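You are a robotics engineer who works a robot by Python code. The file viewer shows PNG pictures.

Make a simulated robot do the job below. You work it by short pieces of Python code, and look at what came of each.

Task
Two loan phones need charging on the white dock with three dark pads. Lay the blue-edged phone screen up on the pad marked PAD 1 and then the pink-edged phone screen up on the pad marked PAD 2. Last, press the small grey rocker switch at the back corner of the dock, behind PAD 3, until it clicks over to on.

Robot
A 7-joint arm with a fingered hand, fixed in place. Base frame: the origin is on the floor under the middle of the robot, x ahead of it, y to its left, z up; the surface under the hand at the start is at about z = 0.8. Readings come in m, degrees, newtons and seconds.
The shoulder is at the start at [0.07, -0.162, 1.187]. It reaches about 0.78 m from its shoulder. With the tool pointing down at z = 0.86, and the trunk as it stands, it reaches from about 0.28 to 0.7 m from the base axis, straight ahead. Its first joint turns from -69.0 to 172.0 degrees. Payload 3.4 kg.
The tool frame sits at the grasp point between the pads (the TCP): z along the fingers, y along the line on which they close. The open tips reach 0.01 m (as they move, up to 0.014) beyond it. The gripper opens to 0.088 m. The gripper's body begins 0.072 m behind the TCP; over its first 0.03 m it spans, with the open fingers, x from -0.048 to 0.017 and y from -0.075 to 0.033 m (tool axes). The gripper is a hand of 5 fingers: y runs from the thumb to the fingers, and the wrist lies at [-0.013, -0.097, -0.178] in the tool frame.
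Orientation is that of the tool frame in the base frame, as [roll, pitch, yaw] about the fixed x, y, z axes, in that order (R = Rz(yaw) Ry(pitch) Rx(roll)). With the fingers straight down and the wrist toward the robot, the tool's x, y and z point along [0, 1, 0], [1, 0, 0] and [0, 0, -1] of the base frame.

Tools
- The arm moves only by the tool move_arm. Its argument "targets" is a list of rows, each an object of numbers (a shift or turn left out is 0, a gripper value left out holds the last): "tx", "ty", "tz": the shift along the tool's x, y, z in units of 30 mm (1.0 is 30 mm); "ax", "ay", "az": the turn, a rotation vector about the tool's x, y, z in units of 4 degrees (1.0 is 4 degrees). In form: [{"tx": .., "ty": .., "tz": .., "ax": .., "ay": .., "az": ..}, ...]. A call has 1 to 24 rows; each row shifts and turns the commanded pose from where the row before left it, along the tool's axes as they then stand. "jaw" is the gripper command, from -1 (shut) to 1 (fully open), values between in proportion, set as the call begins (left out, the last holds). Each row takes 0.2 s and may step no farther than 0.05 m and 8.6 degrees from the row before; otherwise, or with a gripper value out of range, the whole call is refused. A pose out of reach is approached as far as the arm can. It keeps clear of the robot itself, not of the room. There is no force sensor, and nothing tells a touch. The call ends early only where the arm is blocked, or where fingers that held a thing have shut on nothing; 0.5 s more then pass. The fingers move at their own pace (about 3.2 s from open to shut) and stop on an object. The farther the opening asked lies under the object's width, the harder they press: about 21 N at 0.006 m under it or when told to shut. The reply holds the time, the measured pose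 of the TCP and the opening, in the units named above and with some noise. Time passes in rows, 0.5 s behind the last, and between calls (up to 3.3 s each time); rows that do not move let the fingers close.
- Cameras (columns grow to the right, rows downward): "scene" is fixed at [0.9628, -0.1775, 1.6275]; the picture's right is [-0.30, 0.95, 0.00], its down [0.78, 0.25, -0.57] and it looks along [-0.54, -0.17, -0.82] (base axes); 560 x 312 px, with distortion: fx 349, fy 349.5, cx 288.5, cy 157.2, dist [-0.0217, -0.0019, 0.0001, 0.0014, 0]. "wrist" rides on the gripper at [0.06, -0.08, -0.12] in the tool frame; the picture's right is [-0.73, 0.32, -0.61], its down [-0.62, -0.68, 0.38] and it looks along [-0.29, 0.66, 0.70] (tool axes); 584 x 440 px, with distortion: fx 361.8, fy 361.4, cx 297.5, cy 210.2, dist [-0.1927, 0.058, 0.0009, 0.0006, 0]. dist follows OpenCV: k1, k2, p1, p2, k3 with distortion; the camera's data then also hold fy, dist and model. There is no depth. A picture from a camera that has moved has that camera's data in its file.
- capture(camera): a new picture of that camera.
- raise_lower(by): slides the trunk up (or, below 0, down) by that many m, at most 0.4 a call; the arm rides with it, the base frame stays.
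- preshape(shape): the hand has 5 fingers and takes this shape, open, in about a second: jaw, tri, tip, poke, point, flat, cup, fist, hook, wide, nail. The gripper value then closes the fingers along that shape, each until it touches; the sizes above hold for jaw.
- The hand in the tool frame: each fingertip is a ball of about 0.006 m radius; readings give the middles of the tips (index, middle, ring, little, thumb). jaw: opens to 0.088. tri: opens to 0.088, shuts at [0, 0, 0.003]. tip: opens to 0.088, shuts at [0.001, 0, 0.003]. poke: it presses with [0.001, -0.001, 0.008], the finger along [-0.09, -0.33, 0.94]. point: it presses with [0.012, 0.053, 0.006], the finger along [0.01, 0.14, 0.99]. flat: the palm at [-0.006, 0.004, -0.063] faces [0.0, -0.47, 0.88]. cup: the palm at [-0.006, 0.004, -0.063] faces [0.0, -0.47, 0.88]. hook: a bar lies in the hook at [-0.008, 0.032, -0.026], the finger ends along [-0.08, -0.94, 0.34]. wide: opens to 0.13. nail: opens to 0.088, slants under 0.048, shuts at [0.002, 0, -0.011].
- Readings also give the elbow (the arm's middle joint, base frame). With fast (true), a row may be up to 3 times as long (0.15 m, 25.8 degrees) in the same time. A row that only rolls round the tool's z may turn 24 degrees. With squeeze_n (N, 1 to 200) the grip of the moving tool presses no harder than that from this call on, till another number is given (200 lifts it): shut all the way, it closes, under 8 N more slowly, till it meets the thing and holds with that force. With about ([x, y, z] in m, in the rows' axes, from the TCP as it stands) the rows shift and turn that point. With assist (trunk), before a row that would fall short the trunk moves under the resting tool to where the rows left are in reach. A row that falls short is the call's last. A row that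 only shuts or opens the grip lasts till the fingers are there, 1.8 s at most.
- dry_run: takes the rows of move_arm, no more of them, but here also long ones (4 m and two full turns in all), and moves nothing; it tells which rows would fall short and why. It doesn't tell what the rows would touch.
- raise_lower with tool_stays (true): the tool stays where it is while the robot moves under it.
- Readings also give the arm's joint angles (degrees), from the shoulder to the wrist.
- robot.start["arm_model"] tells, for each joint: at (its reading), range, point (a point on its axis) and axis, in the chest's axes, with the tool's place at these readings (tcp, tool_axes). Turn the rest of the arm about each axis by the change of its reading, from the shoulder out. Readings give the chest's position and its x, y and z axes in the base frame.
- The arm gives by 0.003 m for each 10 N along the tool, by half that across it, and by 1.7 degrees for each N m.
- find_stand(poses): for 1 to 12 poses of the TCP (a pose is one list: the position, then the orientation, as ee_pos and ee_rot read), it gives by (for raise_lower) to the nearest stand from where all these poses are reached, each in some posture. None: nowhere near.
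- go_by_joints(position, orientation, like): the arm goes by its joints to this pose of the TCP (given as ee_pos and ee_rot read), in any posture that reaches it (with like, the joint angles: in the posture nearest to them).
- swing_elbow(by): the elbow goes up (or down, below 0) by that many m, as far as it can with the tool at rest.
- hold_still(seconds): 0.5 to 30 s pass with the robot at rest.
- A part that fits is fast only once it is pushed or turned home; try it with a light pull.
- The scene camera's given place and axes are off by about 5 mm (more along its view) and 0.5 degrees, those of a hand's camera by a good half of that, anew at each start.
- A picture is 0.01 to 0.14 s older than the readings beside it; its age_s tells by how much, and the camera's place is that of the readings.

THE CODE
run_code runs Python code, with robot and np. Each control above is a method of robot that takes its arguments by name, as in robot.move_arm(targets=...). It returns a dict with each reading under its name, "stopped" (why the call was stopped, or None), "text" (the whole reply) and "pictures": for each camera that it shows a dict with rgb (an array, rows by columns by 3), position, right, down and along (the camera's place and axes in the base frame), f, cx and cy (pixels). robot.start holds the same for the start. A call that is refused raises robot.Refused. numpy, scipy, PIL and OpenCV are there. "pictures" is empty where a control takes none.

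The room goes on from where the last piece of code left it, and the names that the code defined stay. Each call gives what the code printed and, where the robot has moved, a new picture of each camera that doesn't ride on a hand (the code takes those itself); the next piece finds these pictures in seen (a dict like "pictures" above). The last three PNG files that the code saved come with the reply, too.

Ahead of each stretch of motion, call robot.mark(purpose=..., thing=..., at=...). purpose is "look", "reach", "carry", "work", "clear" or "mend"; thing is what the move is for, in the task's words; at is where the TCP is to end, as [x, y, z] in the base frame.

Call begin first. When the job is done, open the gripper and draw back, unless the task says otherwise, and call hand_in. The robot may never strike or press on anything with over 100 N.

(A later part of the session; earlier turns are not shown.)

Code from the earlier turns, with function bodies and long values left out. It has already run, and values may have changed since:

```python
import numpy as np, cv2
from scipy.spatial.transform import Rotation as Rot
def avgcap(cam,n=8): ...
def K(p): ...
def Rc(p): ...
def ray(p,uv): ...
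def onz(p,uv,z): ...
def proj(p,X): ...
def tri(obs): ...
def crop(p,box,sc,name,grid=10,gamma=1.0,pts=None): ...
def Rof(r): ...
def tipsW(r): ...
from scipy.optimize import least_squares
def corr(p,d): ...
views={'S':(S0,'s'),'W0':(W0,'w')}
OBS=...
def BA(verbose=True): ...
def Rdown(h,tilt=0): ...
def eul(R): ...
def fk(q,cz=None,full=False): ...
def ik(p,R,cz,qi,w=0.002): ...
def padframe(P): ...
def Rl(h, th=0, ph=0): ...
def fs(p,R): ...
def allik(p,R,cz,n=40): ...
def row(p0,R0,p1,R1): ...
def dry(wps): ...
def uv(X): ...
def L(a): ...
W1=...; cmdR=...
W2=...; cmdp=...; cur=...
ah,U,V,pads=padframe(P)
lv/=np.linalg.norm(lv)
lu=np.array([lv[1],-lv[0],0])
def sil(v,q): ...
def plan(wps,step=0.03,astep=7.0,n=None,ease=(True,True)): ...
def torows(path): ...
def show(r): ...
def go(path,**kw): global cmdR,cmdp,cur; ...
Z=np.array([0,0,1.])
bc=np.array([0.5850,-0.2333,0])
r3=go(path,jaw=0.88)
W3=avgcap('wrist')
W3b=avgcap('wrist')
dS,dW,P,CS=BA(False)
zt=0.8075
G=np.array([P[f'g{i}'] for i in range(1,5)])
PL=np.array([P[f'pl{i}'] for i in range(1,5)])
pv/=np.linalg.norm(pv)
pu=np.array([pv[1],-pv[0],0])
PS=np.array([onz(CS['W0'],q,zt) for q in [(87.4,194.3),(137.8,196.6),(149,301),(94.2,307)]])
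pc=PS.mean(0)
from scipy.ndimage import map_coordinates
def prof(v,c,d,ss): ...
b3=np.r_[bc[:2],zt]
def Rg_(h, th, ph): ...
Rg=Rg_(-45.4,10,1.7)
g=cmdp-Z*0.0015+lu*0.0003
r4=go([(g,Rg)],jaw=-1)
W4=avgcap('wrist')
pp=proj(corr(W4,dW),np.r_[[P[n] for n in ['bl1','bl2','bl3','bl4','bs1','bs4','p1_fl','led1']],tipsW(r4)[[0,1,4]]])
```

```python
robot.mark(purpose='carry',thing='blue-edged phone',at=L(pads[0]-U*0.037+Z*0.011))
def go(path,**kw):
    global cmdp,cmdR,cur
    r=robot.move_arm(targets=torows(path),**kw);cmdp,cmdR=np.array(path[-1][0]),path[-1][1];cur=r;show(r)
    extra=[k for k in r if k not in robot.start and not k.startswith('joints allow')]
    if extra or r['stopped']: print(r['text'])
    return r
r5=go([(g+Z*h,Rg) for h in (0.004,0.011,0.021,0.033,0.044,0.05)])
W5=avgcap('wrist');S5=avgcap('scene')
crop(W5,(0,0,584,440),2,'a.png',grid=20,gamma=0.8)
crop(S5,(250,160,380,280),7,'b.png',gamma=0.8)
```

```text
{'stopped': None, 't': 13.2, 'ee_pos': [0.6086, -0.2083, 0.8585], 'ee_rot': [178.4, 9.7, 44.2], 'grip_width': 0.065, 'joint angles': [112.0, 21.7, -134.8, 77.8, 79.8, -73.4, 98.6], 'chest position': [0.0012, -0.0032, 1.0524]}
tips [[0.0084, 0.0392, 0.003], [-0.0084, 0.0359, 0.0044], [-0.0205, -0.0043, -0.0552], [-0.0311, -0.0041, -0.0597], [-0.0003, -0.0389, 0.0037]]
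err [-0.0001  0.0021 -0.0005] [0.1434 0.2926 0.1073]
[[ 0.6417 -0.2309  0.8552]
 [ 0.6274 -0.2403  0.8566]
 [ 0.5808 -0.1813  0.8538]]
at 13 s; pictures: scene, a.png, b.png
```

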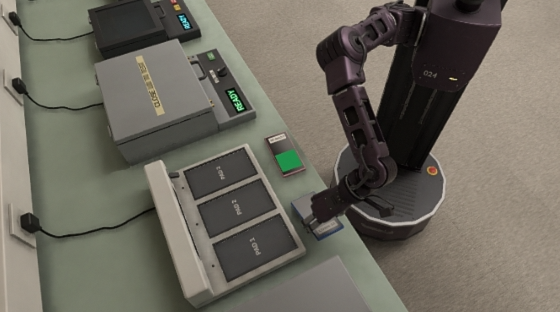

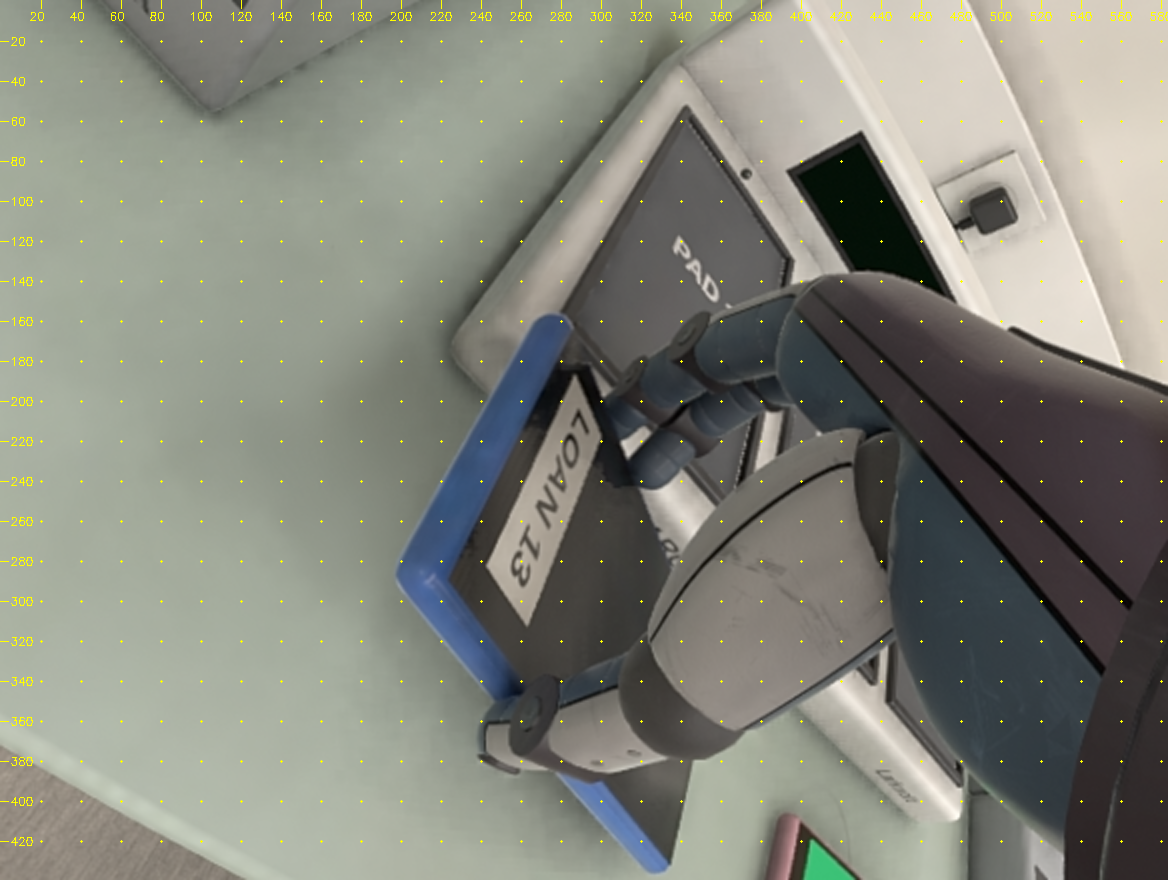

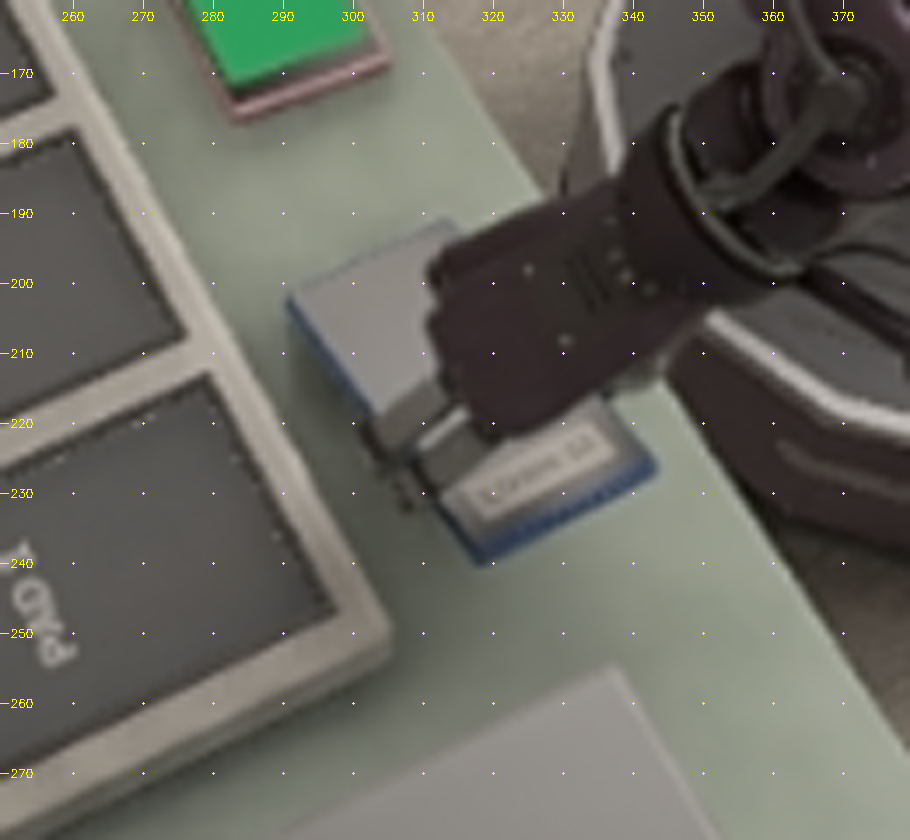

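```python
crop(W5,(190,150,350,330),6,'a.png',gamma=0.7)
crop(W5,(230,330,360,440),8,'b.png',gamma=0.7)
crop(W4,(165,150,350,330),6,'c.png',gamma=0.7)
# phone model: axes (lu,lv,z), origin mid screen
Rb=np.array([lu,lv,Z]).T
M={'bl1':[0.0253,0.0455,0.0003],'bl2':[-0.0253,0.0455,0.0003],'bl3':[-0.0253,0.0642,0.0003],'bl4':[0.0253,0.0642,0.0003],'bs1':[0.0327,0.0705,0],'bs2':[0.0327,-0.0705,0],'bs3':[-0.0327,-0.0705,0],'bs4':[-0.0327,0.0705,0]}
for n in M: print(n,Rb.T@(P[n]-b3))
def fitpose(obs,c0,R0,M=M):
    def res(x):
        R=R0@Rot.from_rotvec(x[3:]).as_matrix()
        return np.concatenate([proj(c,c0+x[:3]+R@M[n])[0]-q for c,n,q in obs])
    s=least_squares(res,np.zeros(6));print('res',np.round(s.fun,1))
    return c0+s.x[:3],R0@Rot.from_rotvec(s.x[3:]).as_matrix()
def desc(c,R):
    print('centre',c,'heading',np.degrees(np.arctan2(R[1,0],R[0,0])),'pitch',np.degrees(np.arcsin(R[2,1])),'roll',np.degrees(np.arcsin(R[2,0])))
    print('bottom corners',np.array([c+R@[a*.0355,b*.0745,-.0085] for a,b in[(1,1),(1,-1),(-1,-1),(-1,1)]]))
c5=corr(W5,dW)
cb,Rb5=fitpose([(c5,'bl1',(300.5,214)),(c5,'bl2',(263,313)),(c5,'bl3',(242.5,282)),(c5,'bl4',(288,185.5)),(c5,'bs4',(223.5,289.5)),(c5,'bs3',(335,431.5)),(CS['S'],'bs2',(291.5,201.3)),(CS['S'],'bs3',(312.5,191.5))],b3+Z*0.03,Rb)
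desc(cb,Rb5);print((tipsW(r5)-cb)@Rb5)
```

```text
bl1 [0.0259 0.0457 0.0008]
bl2 [-0.0247  0.0455  0.0007]
bl3 [-0.0248  0.0641  0.0008]
bl4 [0.0258 0.0644 0.0007]
bs1 [ 0.0336  0.0705 -0.0004]
bs2 [ 0.0333 -0.0699 -0.0006]
bs3 [-0.0316 -0.0709  0.0002]
bs4 [-0.0321  0.0705 -0.0001]
res [ 0.6  2.3  0.4  0.5 -0.5  0.1 -0.6 -1.6  0.2 -0.6  0.  -0.6 -0.2  0.5
  0.7 -0.3]
centre [ 0.5858 -0.2323  0.8436] heading -44.500662915053226 pitch 21.517239723267092 roll -1.5747893955357202
bottom corners [[ 0.6623 -0.2059  0.8621]
 [ 0.564  -0.3037  0.8074]
 [ 0.5134 -0.2539  0.8094]
 [ 0.6116 -0.1561  0.864 ]]
[[ 0.0385  0.042  -0.003 ]
 [ 0.0349  0.0269  0.0043]
 [-0.0086  0.0473  0.0592]
 [-0.009   0.0406  0.0685]
 [-0.0396  0.0339 -0.0036]]
at 13 s; pictures: a.png, b.png, c.png
```

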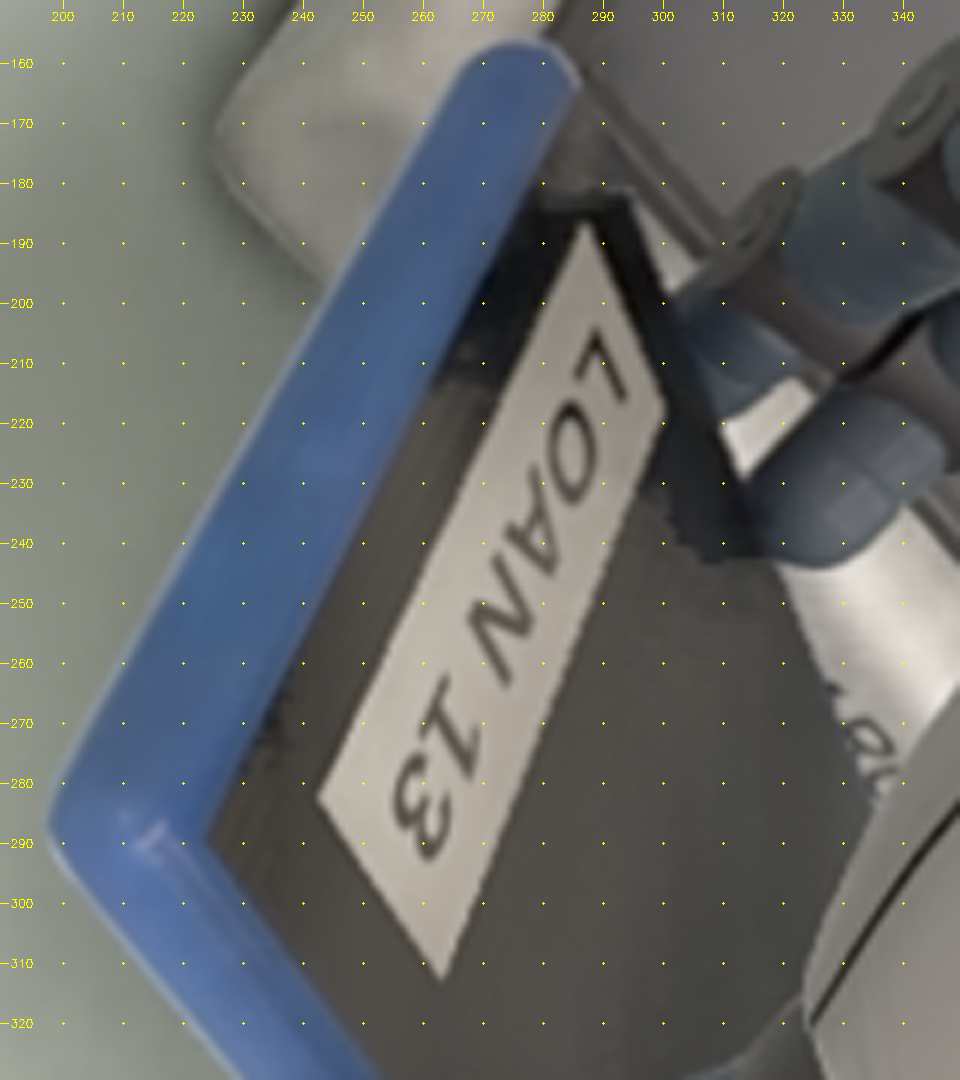

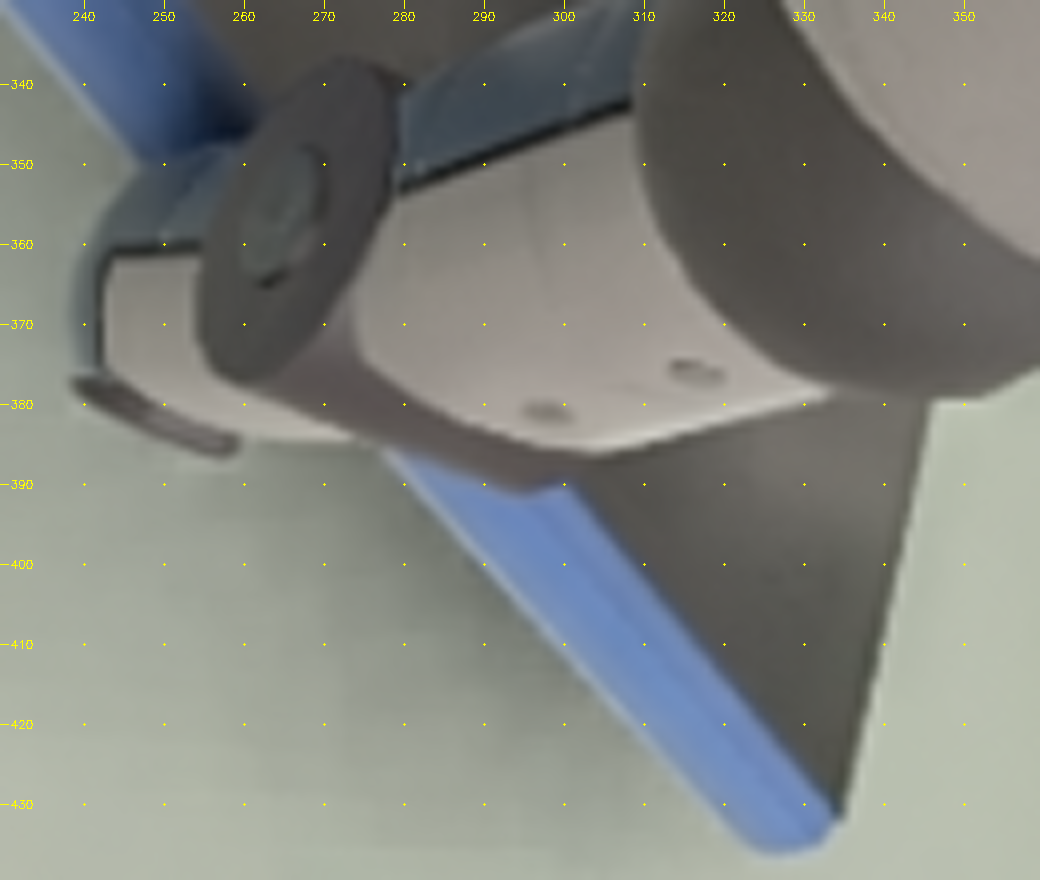

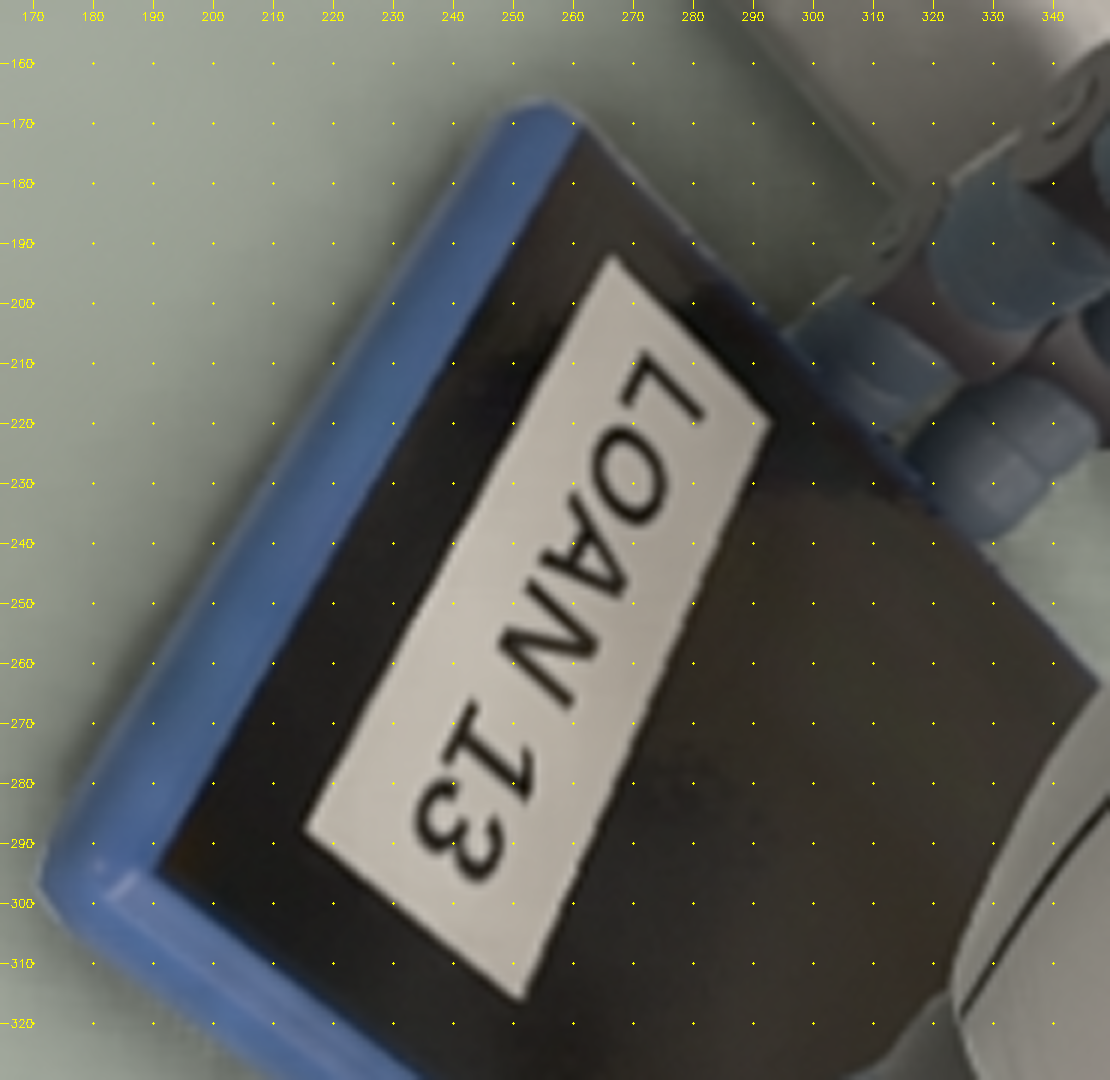

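```python
W5b=avgcap('wrist');print(cv2.phaseCorrelate(W5['rgb'][170:320,195:305,0],W5b['rgb'][170:320,195:305,0]),cv2.phaseCorrelate(W5['rgb'][392:440,280:360,0],W5b['rgb'][392:440,280:360,0]))
# pad floor height from the lettering
crop(W1,(220,170,270,220),14,'a.png',gamma=0.8);crop(W2,(320,115,370,165),14,'b.png',gamma=0.8);crop(W3,(385,80,435,140),14,'c.png',gamma=0.8)
pl=pads[0]-U*0.036;pl[2]=0.875
p0=cmdp.copy()
wps=[(p0+Z*0.04,Rg_(-43,11,1.7)),(p0*0.6+pl*0.4+Z*0.05,Rg_(-3,16,1.5)),(pl+Z*0.015-U*0.008,Rg_(36,25,1.0)),(pl,Rg_(44,27,0.5))]
path=plan(wps,step=0.016,astep=6.5);print(len(path),robot.dry_run(targets=torows(path))['text'])
q=np.array(cur['joint angles'])
for p_,R_ in path:
    q,e,a=ik(p_,R_,1.052,q,w=0.02);Rp=R_@Rof(r5).T
    far=[p_+Rp@(cb+Rb5@[s_*.0355,-.0745,-.0085]-r5['ee_pos']) for s_ in(1,-1)]
    print(np.round(q),round(e,4),uv(p_),uv(far[0]),uv(far[1]))
```

```text
((0.032226964696128846, 0.0012585196765826367), 0.9950410046759589) ((-0.031078351886279165, -0.022380929147907125), 1.011903506040459)
18 every row is in reach
fingertips at the last pose, as now bent (base frame): [[0.704, -0.291, 0.869], [0.712, -0.303, 0.875], [0.672, -0.321, 0.933], [0.677, -0.325, 0.942], [0.653, -0.35, 0.872]]
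[ 113.   22. -135.   77.   80.  -74.   97.] 0.0 [-0.1653  0.0282  0.8669] [-0.1281 -0.0707  0.8167] [-0.1991 -0.0721  0.8185]
[ 114.   22. -134.   77.   81.  -74.   95.] 0.0 [-0.1653  0.0282  0.8823] [-0.1268 -0.0705  0.8326] [-0.1978 -0.0728  0.8344]
[ 116.   22. -134.   77.   82.  -75.   93.] 0.0 [-0.1653  0.0282  0.8964] [-0.1252 -0.0702  0.8474] [-0.1961 -0.0736  0.8493]
[ 117.   23. -134.   79.   81.  -73.   89.] 0.0 [-0.1643  0.028   0.9021] [-0.1166 -0.0676  0.8543] [-0.1871 -0.0764  0.8559]
[ 118.   25. -134.   81.   79.  -70.   84.] 0.0 [-0.1595  0.027   0.9062] [-0.1014 -0.0634  0.8599] [-0.1704 -0.0799  0.8614]
[ 119.   27. -134.   82.   77.  -67.   79.] 0.0 [-0.1516  0.0253  0.9097] [-0.0837 -0.0587  0.8648] [-0.1505 -0.0827  0.8663]
[ 119.   30. -134.   83.   76.  -63.   72.] 0.0 [-0.1418  0.0232  0.9123] [-0.0647 -0.0534  0.8689] [-0.1285 -0.0846  0.8704]
[ 119.   32. -134.   82.   75.  -59.   65.] 0.0 [-0.1309  0.0208  0.9142] [-0.0456 -0.0474  0.8721] [-0.1056 -0.0854  0.8738]
[ 119.   34. -134.   81.   75.  -54.   56.] 0.0 [-0.1201  0.0184  0.9152] [-0.0276 -0.0405  0.8744] [-0.083  -0.0849  0.8763]
[ 119.   36. -134.   80.   76.  -50.   48.] 0.0 [-0.1102  0.0161  0.9153] [-0.0114 -0.0329  0.8763] [-0.0616 -0.083   0.8783]
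[ 118.   38. -133.   79.   77.  -46.   40.] 0.0 [-0.0992  0.0133  0.9139] [ 0.0052 -0.0253  0.8777] [-0.0394 -0.0805  0.8794]
[ 117.   39. -133.   78.   79.  -42.   30.] 0.0 [-0.087   0.0099  0.9111] [ 0.0217 -0.0176  0.8776] [-0.0167 -0.0773  0.8791]
[ 115.   41. -132.   75.   82.  -38.   19.] 0.0 [-0.0745  0.0064  0.907 ] [ 0.0373 -0.0095  0.8762] [ 0.0055 -0.073   0.8778]
[ 113.   43. -129.   72.   87.  -35.    5.] 0.0 [-0.0625  0.0034  0.9018] [ 0.051  -0.0008  0.8737] [ 0.0263 -0.0673  0.8755]
[ 109.   44. -125.   68.   93.  -34.  -10.] 0.0 [-0.0518  0.0011  0.8959] [0.0621 0.0088 0.8702] [ 0.0446 -0.0599  0.8725]
[ 105.   45. -120.   64.  100.  -34.  -26.] 0.0 [-0.0433 -0.      0.8893] [0.0696 0.0197 0.866 ] [ 0.0596 -0.0505  0.8689]
[ 102.   46. -116.   61.  105.  -34.  -37.] 0.0 [-0.0382 -0.0001  0.8803] [0.0731 0.0291 0.8592] [ 0.0691 -0.0417  0.8624]
[ 100.   46. -114.   60.  107.  -34.  -43.] 0.0 [-0.036  0.     0.875] [0.0742 0.0339 0.8549] [ 0.0732 -0.037   0.8584]
at 13 s; pictures: scene, a.png, b.png, c.png
```

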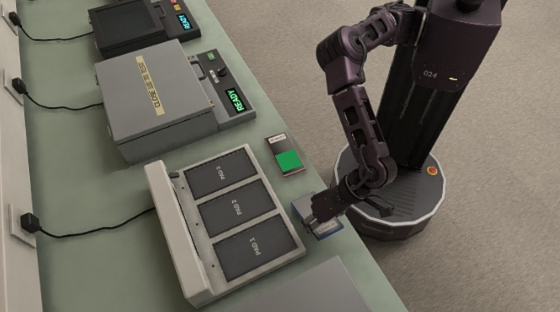

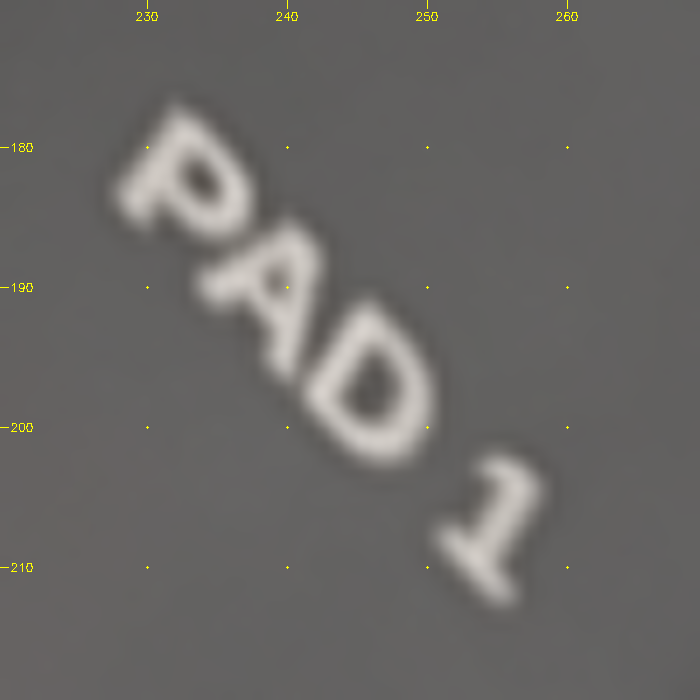

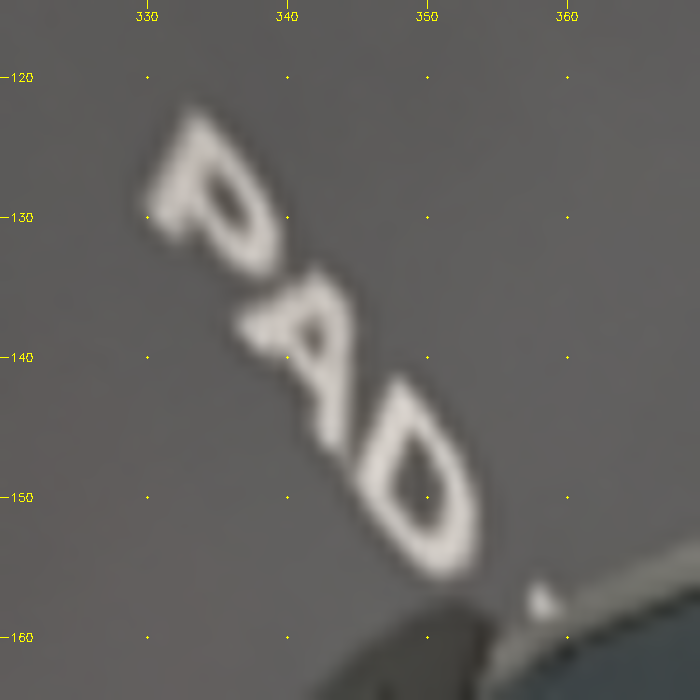

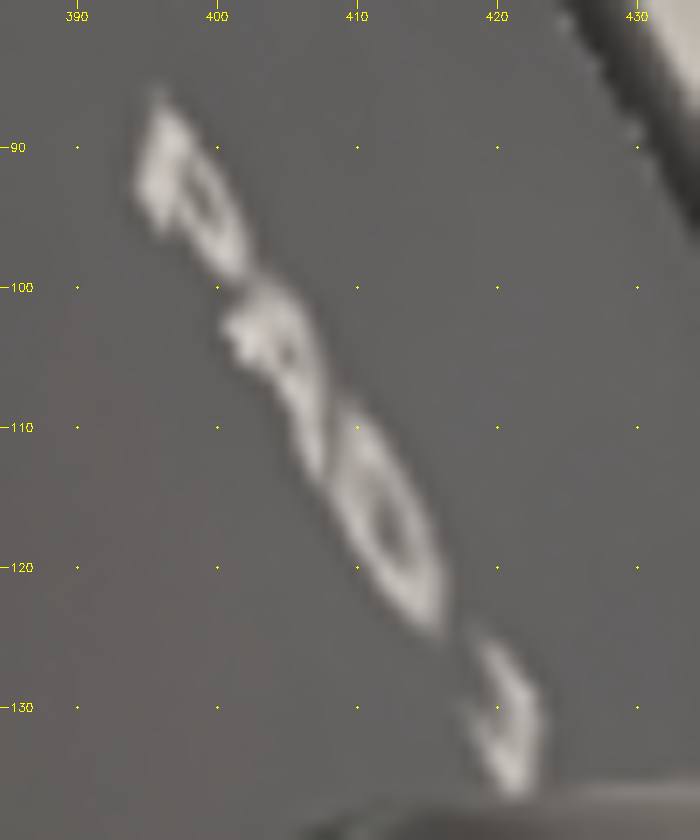

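```python
for n,qs in {'P':[(233.7,182.3),(335.6,128.8),(398.8,93.6)],'A':[(239.2,189.2),(341.7,138.5),(405,104.6)],'D':[(246,197.2),(349.3,149),(412,117)]}.items():
    P['t'+n],e=tri([(CS[v],q_) for v,q_ in zip(['W1','W2','W3'],qs)]);print(n,P['t'+n],e)
pl=pads[0]-U*0.037;pl[2]=0.882
wps=[(p0+Z*0.05,Rg_(-42,13,2)),(p0*0.6+pl*0.4+Z*0.058,Rg_(-3,19,2.5)),(pl+Z*0.018-U*0.008,Rg_(36,27,3.0)),(pl,Rg_(44.3,29,3.0))]
path=plan(wps,step=0.016,astep=6.5);t=robot.dry_run(targets=torows(path))['text'];print(len(path),t)
if t.startswith('every'):
    r6=go(path)
    W6=avgcap('wrist');S6=avgcap('scene')
    Rp=Rof(r6)@Rof(r5).T
    pp=proj(corr(W6,dW),[r6['ee_pos']+Rp@(cb+Rb5@M[n]-r5['ee_pos']) for n in M]+[P[n] for n in ['p1_fl','p1_fr','p1_bl','p2_fl']]);print(pp)
    crop(W6,(0,0,584,440),2,'a.png',grid=20,gamma=0.8,pts=pp)
    crop(S6,(195,180,325,300),7,'b.png',gamma=0.8)
```

```text
P [ 0.7192 -0.3368  0.8279] [0.0, 0.0001, 0.0001]
A [ 0.7118 -0.3427  0.8277] [0.0002, 0.0001, 0.0002]
D [ 0.7034 -0.3502  0.8276] [0.0, 0.0001, 0.0001]
19 every row is in reach
fingertips at the last pose, as now bent (base frame): [[0.703, -0.29, 0.878], [0.711, -0.302, 0.884], [0.668, -0.32, 0.94], [0.672, -0.325, 0.949], [0.652, -0.349, 0.877]]
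{'stopped': None, 't': 17.5, 'ee_pos': [0.6803, -0.3218, 0.8821], 'ee_rot': [176.3, 29.1, 132.6], 'grip_width': 0.0668, 'joint angles': [100.0, 48.3, -112.1, 65.0, 100.4, -31.3, -38.1], 'chest position': [0.0017, -0.0035, 1.0525]}
tips [[0.0072, 0.0394, 0.0042], [-0.0068, 0.0362, 0.0039], [-0.0205, -0.0043, -0.0552], [-0.0311, -0.0041, -0.0597], [-0.0003, -0.0389, 0.0037]]
err [ 0.0011 -0.0006  0.0001] [-0.2523 -0.1453  0.0245]
[[ 0.7057 -0.291   0.8772]
 [ 0.7116 -0.3021  0.884 ]
 [ 0.6541 -0.3503  0.8768]]
[[303.1191 219.9584]
 [266.8106 315.3979]
 [246.1811 285.2307]
 [289.7337 188.6779]
 [289.3066 166.6452]
 [357.2513 333.2608]
 [336.6726 429.9286]
 [228.7154 292.1242]
 [192.3619 130.5294]
 [ 58.4584 295.0338]
 [310.4721 322.5877]
 [ 31.0209 332.3731]]
at 18 s; pictures: scene, a.png, b.png
```

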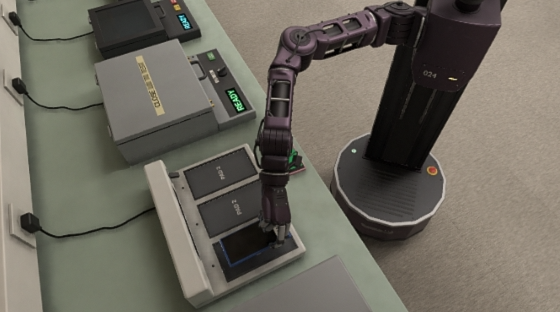

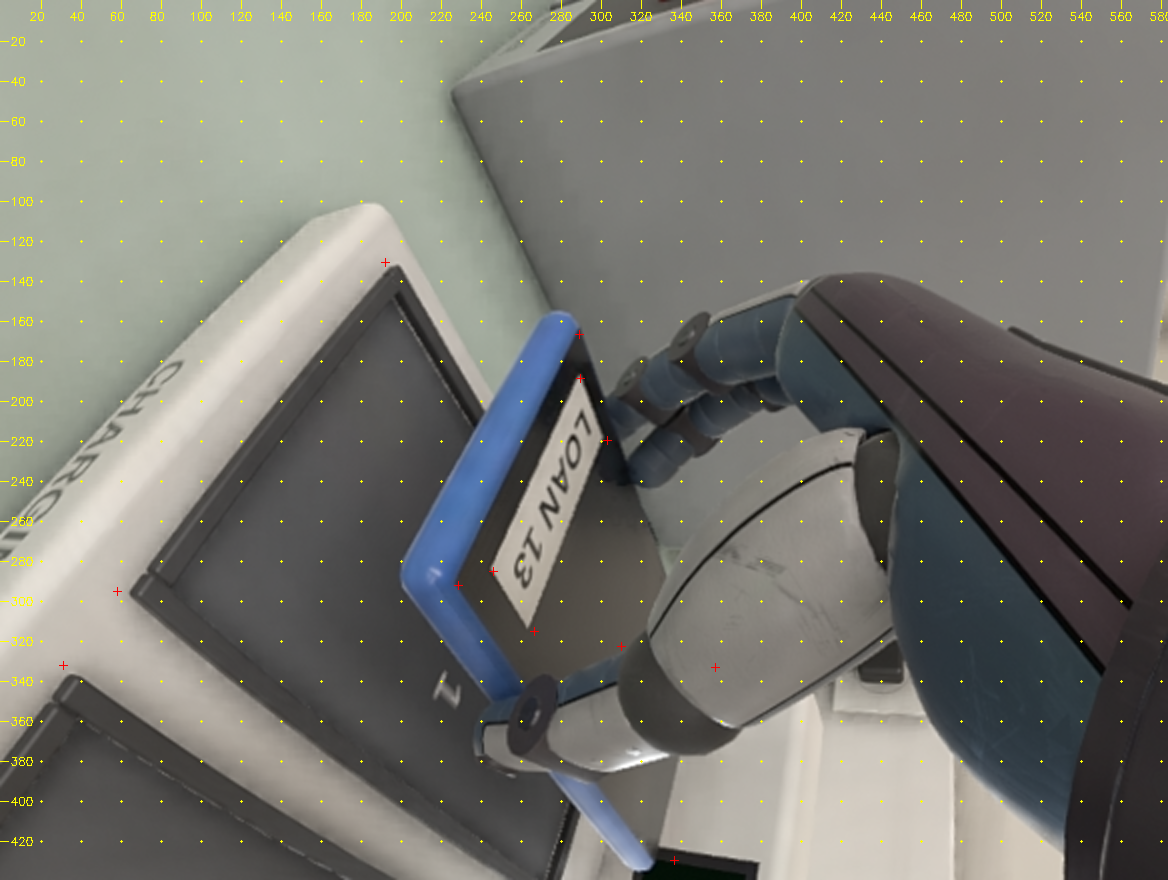

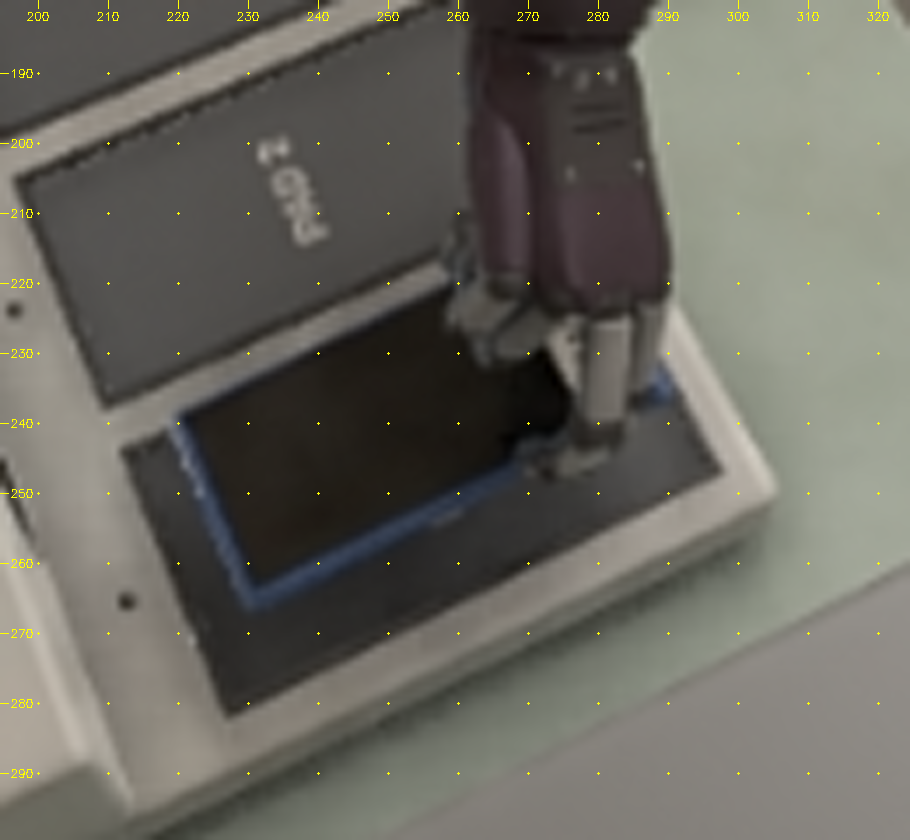

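```python
crop(W6,(180,120,350,330),5,'a.png',gamma=0.7)
crop(W6,(10,265,110,365),9,'b.png',gamma=0.7)
crop(W6,(260,370,390,440),8,'c.png',gamma=0.7)
```

```text
at 18 s; pictures: a.png, b.png, c.png
```

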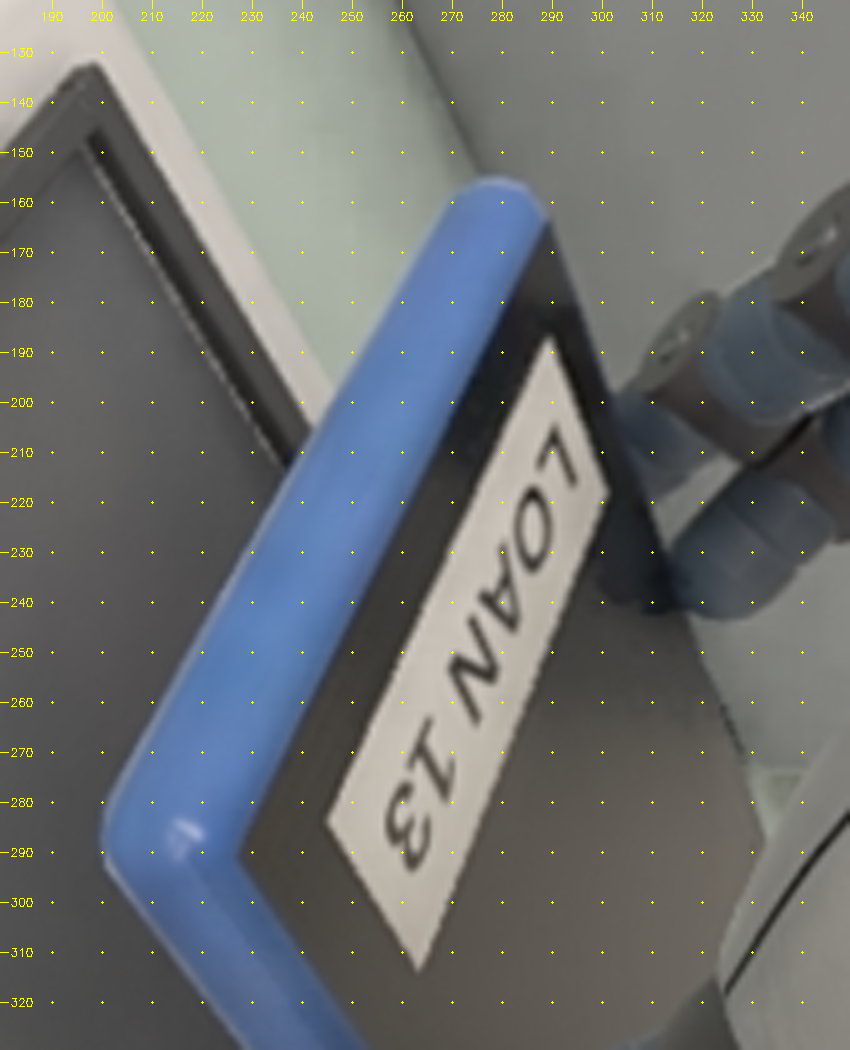

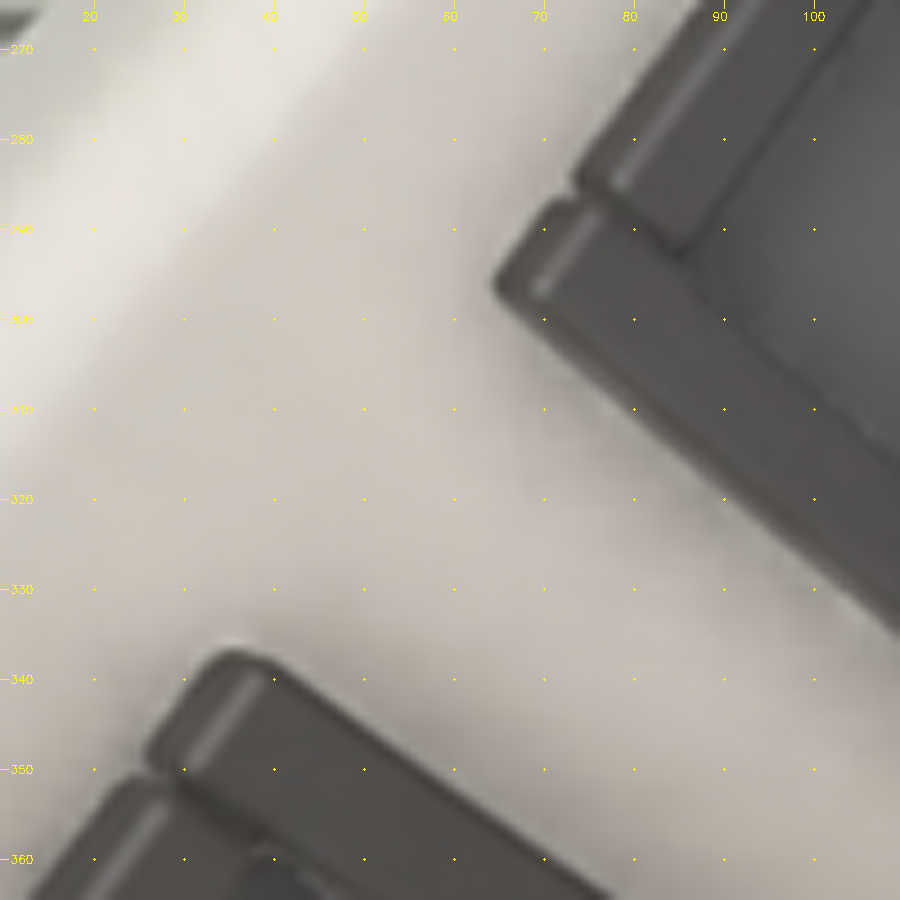

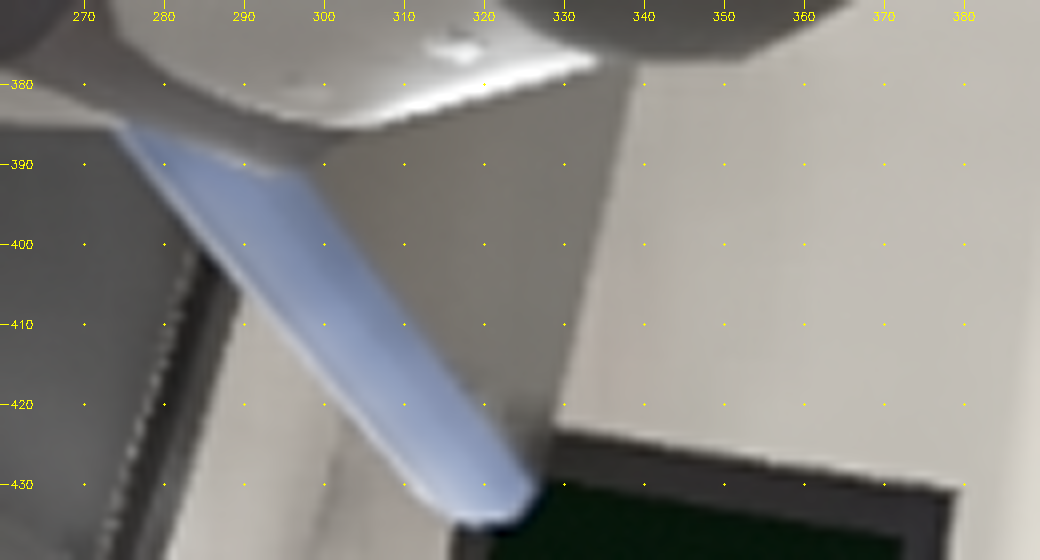

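```python
PT={k:v for k,v in P.items() if k[0]=='t' and len(k)==2}
views['W6']=(W6,'w')
for n,q in {'p1_fl':(196.8,132.5),'p1_fr':(66.3,297.8),'p2_fl':(37,337.2)}.items(): OBS.append(('W6',n,q,1.0))
dS,dW,P,CS=BA(False)
ah,U,V,pads=padframe(P);print(ah,pads,P['bl1'],P['g1'])
for v in CS:
    if v!='S': print(v,CS[v]['position']-corr(views[v][0],dW)['position'])
c6=CS['W6'];print(proj(c6,[P[n] for n in ['p1_fl','p1_fr','p2_fl']]))
cb6,Rb6=fitpose([(c6,'bl1',(301.7,218)),(c6,'bl2',(263.3,314.5)),(c6,'bl3',(244.8,284)),(c6,'bl4',(289.3,186.3)),(c6,'bs1',(289.3,163.3)),(c6,'bs4',(226.5,291.3)),(c6,'bs3',(327.3,430.3)),(CS['S'],'bs2',(231.3,263.2)),(CS['S'],'bs3',(220.5,239.5))],np.array(r6['ee_pos'])+Rp@(cb-r5['ee_pos']),Rp@Rb5)
desc(cb6,Rb6);print(uv(cb6));print((tipsW(r6)-cb6)@Rb6)
for q_ in [(196,149),(85,293),(284,401),(272.5,438)]: print('inner',uv(onz(c6,q_,0.828)))
print('box corner',tri([(CS['W6'],(224,45)),(CS['W2'],(97,64)),(CS['W1'],(46,157)),(CS['W0'],(143.5,37.5))]))
for n,qs in {'P':[(233.7,182.3),(335.6,128.8),(398.8,93.6)],'D':[(246,197.2),(349.3,149),(412,117)]}.items():
    print(n,tri([(CS[v],q_) for v,q_ in zip(['W1','W2','W3'],qs)]))
```

```text
cost 35.07535014375783 158 scene [-0.0021  0.0006 -0.0028] [-0.1426 -0.1141 -0.0567] wrist [-0.0026 -0.0005  0.0014] [ 0.0088 -0.393   0.2424]
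-45.22072308454406 [array([ 0.7068, -0.3478,  0.83  ]), array([ 0.6248, -0.4289,  0.8299]), array([ 0.5429, -0.5104,  0.8299])] [ 0.6369 -0.2196  0.8084] [ 0.4316 -0.3947  0.808 ]
W0 [-0.0002 -0.0002 -0.0001]
W1 [0.0002 0.0001 0.0002]
W2 [ 0.0003 -0.0005  0.0001]
W3 [-0.0004  0.0001 -0.0001]
W6 [-0.0002  0.0002 -0.0004]
[[196.16   132.9195]
 [ 65.4698 297.8389]
 [ 37.346  336.5135]]
res [-0.3  0.2  0.2  0.4 -0.6  0.   0.1 -0.2  0.3  0.3  0.3 -0.3  0.1 -0.4
 -0.   0.6  0.4 -1.2]
centre [ 0.7026 -0.3449  0.877 ] heading 44.1869835931104 pitch 4.511083694454797 roll 0.12206749415449984
bottom corners [[ 0.6758 -0.2664  0.8745]
 [ 0.7794 -0.3729  0.8628]
 [ 0.7285 -0.4224  0.8626]
 [ 0.6249 -0.3159  0.8744]]
[-0.005 -0.001  0.877]
[[ 0.0398  0.0364 -0.0028]
 [ 0.0363  0.0249  0.005 ]
 [-0.0074  0.0459  0.0595]
 [-0.0076  0.0396  0.0691]
 [-0.0385  0.0298 -0.0025]]
inner [-0.0837  0.0458  0.828 ]
inner [-0.0843 -0.0436  0.828 ]
inner [ 0.0852 -0.016   0.828 ]
inner [ 0.085  -0.0421  0.828 ]
box corner (array([ 0.7424, -0.1631,  0.8016]), [0.0011, 0.0008, 0.0013, 0.0005])
P (array([ 0.7203, -0.3368,  0.8283]), [0.0, 0.0001, 0.0001])
D (array([ 0.7045, -0.3503,  0.8281]), [0.0, 0.0001, 0.0001])
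at 18 s; pictures: none, as the robot has not moved
```

```python
def Rphone(h,pitch=0): return Rot.from_euler('z',h,degrees=True).as_matrix()@Rot.from_euler('x',pitch,degrees=True).as_matrix()
tc=pads[0]+V*0.0008-U*0.001;tc[2]=0.828+0.0085-0.0005
dR=Rphone(ah+90,1.0)@Rb6.T
pf=tc+dR@(cmdp-cb6);Rf=dR@cmdR;print(pf,eul(Rf))
robot.mark(purpose='carry',thing='blue-edged phone',at=L(pf))
path=plan([(pf+Z*0.012,Rf,0.012),(pf,Rf,0.005)]);t=robot.dry_run(targets=torows(path))['text'];print(len(path),t)
if t.startswith('every'):
    r7=go(path)
    W7=avgcap('wrist');S7=avgcap('scene')
    tc2=tc.copy();tc2[2]=0.8365
    pp=proj(corr(W7,dW),[tc2+Rphone(ah+90)@M[n] for n in M]+[P[n] for n in ['p1_fl','p1_fr','p1_bl','p2_fl']]);print(pp)
    crop(W7,(100,100,420,440),3,'a.png',grid=20,gamma=0.7,pts=pp)
    crop(S7,(195,180,325,300),7,'b.png',gamma=0.7)
```

```text
[ 0.6829 -0.3228  0.8389] [np.float64(176.6028565401213), np.float64(32.46958898038824), np.float64(133.2431797840867)]
7 every row is in reach
fingertips at the last pose, as now bent (base frame): [[0.708, -0.292, 0.834], [0.714, -0.303, 0.841], [0.669, -0.319, 0.896], [0.673, -0.324, 0.906], [0.656, -0.351, 0.835]]
{'stopped': None, 't': 19.2, 'ee_pos': [0.6821, -0.3215, 0.8421], 'ee_rot': [176.4, 32.3, 133.3], 'grip_width': 0.0666, 'joint angles': [95.0, 47.9, -113.2, 65.1, 94.8, -23.9, -35.7], 'chest position': [0.0, -0.0016, 1.0523]}
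tips [[0.0072, 0.0394, 0.0042], [-0.008, 0.0359, 0.0046], [-0.0205, -0.0043, -0.0552], [-0.0311, -0.0041, -0.0597], [-0.0003, -0.0389, 0.0037]]
err [-0.0008  0.0013  0.0032] [-0.2333  0.1722 -0.0375]
[[ 0.7074 -0.2906  0.8368]
 [ 0.7139 -0.3026  0.8444]
 [ 0.6564 -0.3505  0.8371]]
[[296.3857 218.594 ]
 [258.0141 313.9342]
 [237.6277 283.309 ]
 [283.4606 186.9152]
 [283.4621 164.7593]
 [348.8644 332.9529]
 [326.6692 429.4164]
 [219.8056 289.9982]
 [268.0095 109.7072]
 [140.7496 300.7757]
 [350.1334 326.5992]
 [109.0285 352.2257]]
at 19 s; pictures: scene, a.png, b.png
```

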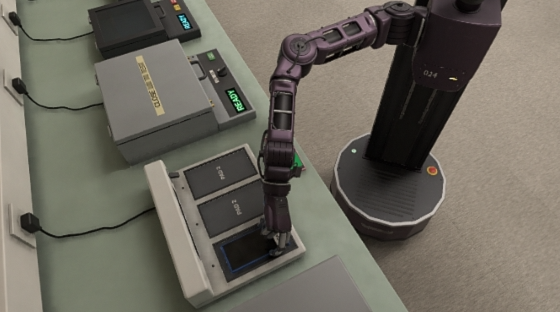

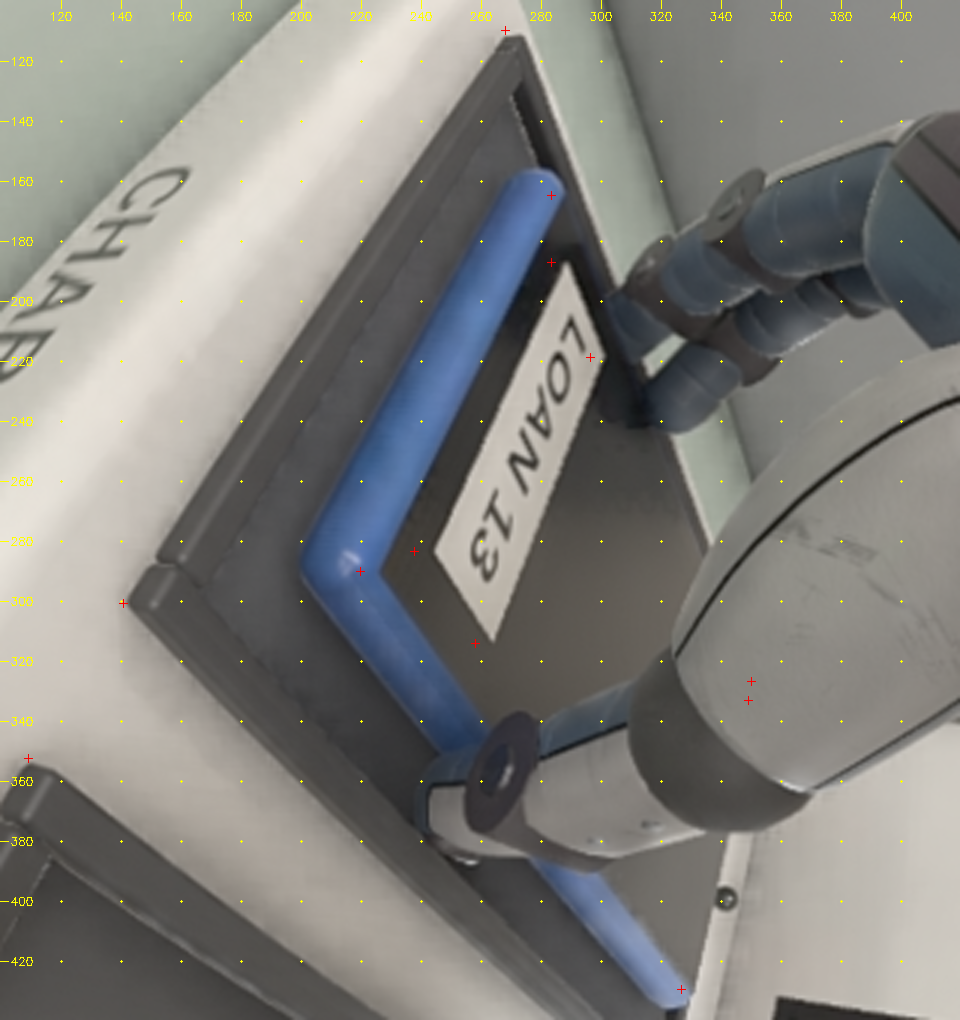

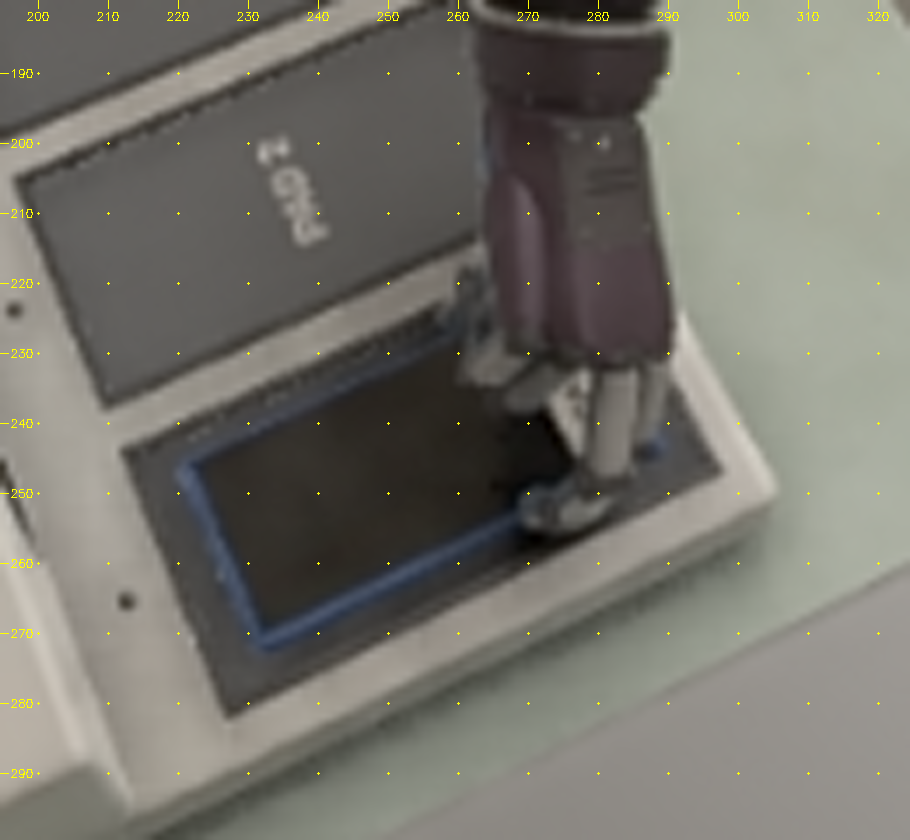

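```python
robot.mark(purpose='clear',thing='blue-edged phone',at=L(pf+Z*0.045))
r8=go([(pf+Z*0.0015,Rf),(pf+Z*0.0025,Rf),(pf+Z*0.004,Rf)],jaw=0.9)
W8=avgcap('wrist');S8=avgcap('scene')
pp=proj(corr(W8,dW),[tc2+Rphone(ah+90)@M[n] for n in M]+[P[n] for n in ['p1_fl','p1_fr','p1_bl','p2_fl']]);print(pp)
crop(W8,(90,100,420,440),3,'a.png',grid=20,gamma=0.7,pts=pp)
crop(S8,(195,180,325,300),7,'b.png',gamma=0.7)
```

```text
{'stopped': None, 't': 20.2, 'ee_pos': [0.6826, -0.3217, 0.843], 'ee_rot': [176.3, 32.3, 133.5], 'grip_width': 0.0774, 'joint angles': [95.0, 48.0, -112.8, 65.2, 95.2, -24.3, -36.4], 'chest position': [0.0014, -0.0015, 1.0519]}
tips [[0.0069, 0.0393, 0.0049], [-0.0068, 0.0479, 0.0026], [-0.0205, -0.0058, -0.0502], [-0.0307, -0.0066, -0.0545], [0.0005, -0.04, 0.0033]]
err [-0.0003  0.0011  0.0001] [-0.4404  0.1827 -0.206 ]
[[ 0.7081 -0.2912  0.8373]
 [ 0.7212 -0.2927  0.8471]
 [ 0.6557 -0.351   0.8378]]
[[294.2443 221.5621]
 [255.0417 316.7203]
 [234.443  286.1414]
 [281.1938 189.9771]
 [281.2719 167.8746]
 [347.5007 335.8273]
 [324.755  432.3693]
 [216.3987 292.7832]
 [266.063  112.9589]
 [137.0513 303.2809]
 [348.982  329.4475]
 [105.0083 354.3293]]
at 20 s; pictures: scene, a.png, b.png
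```

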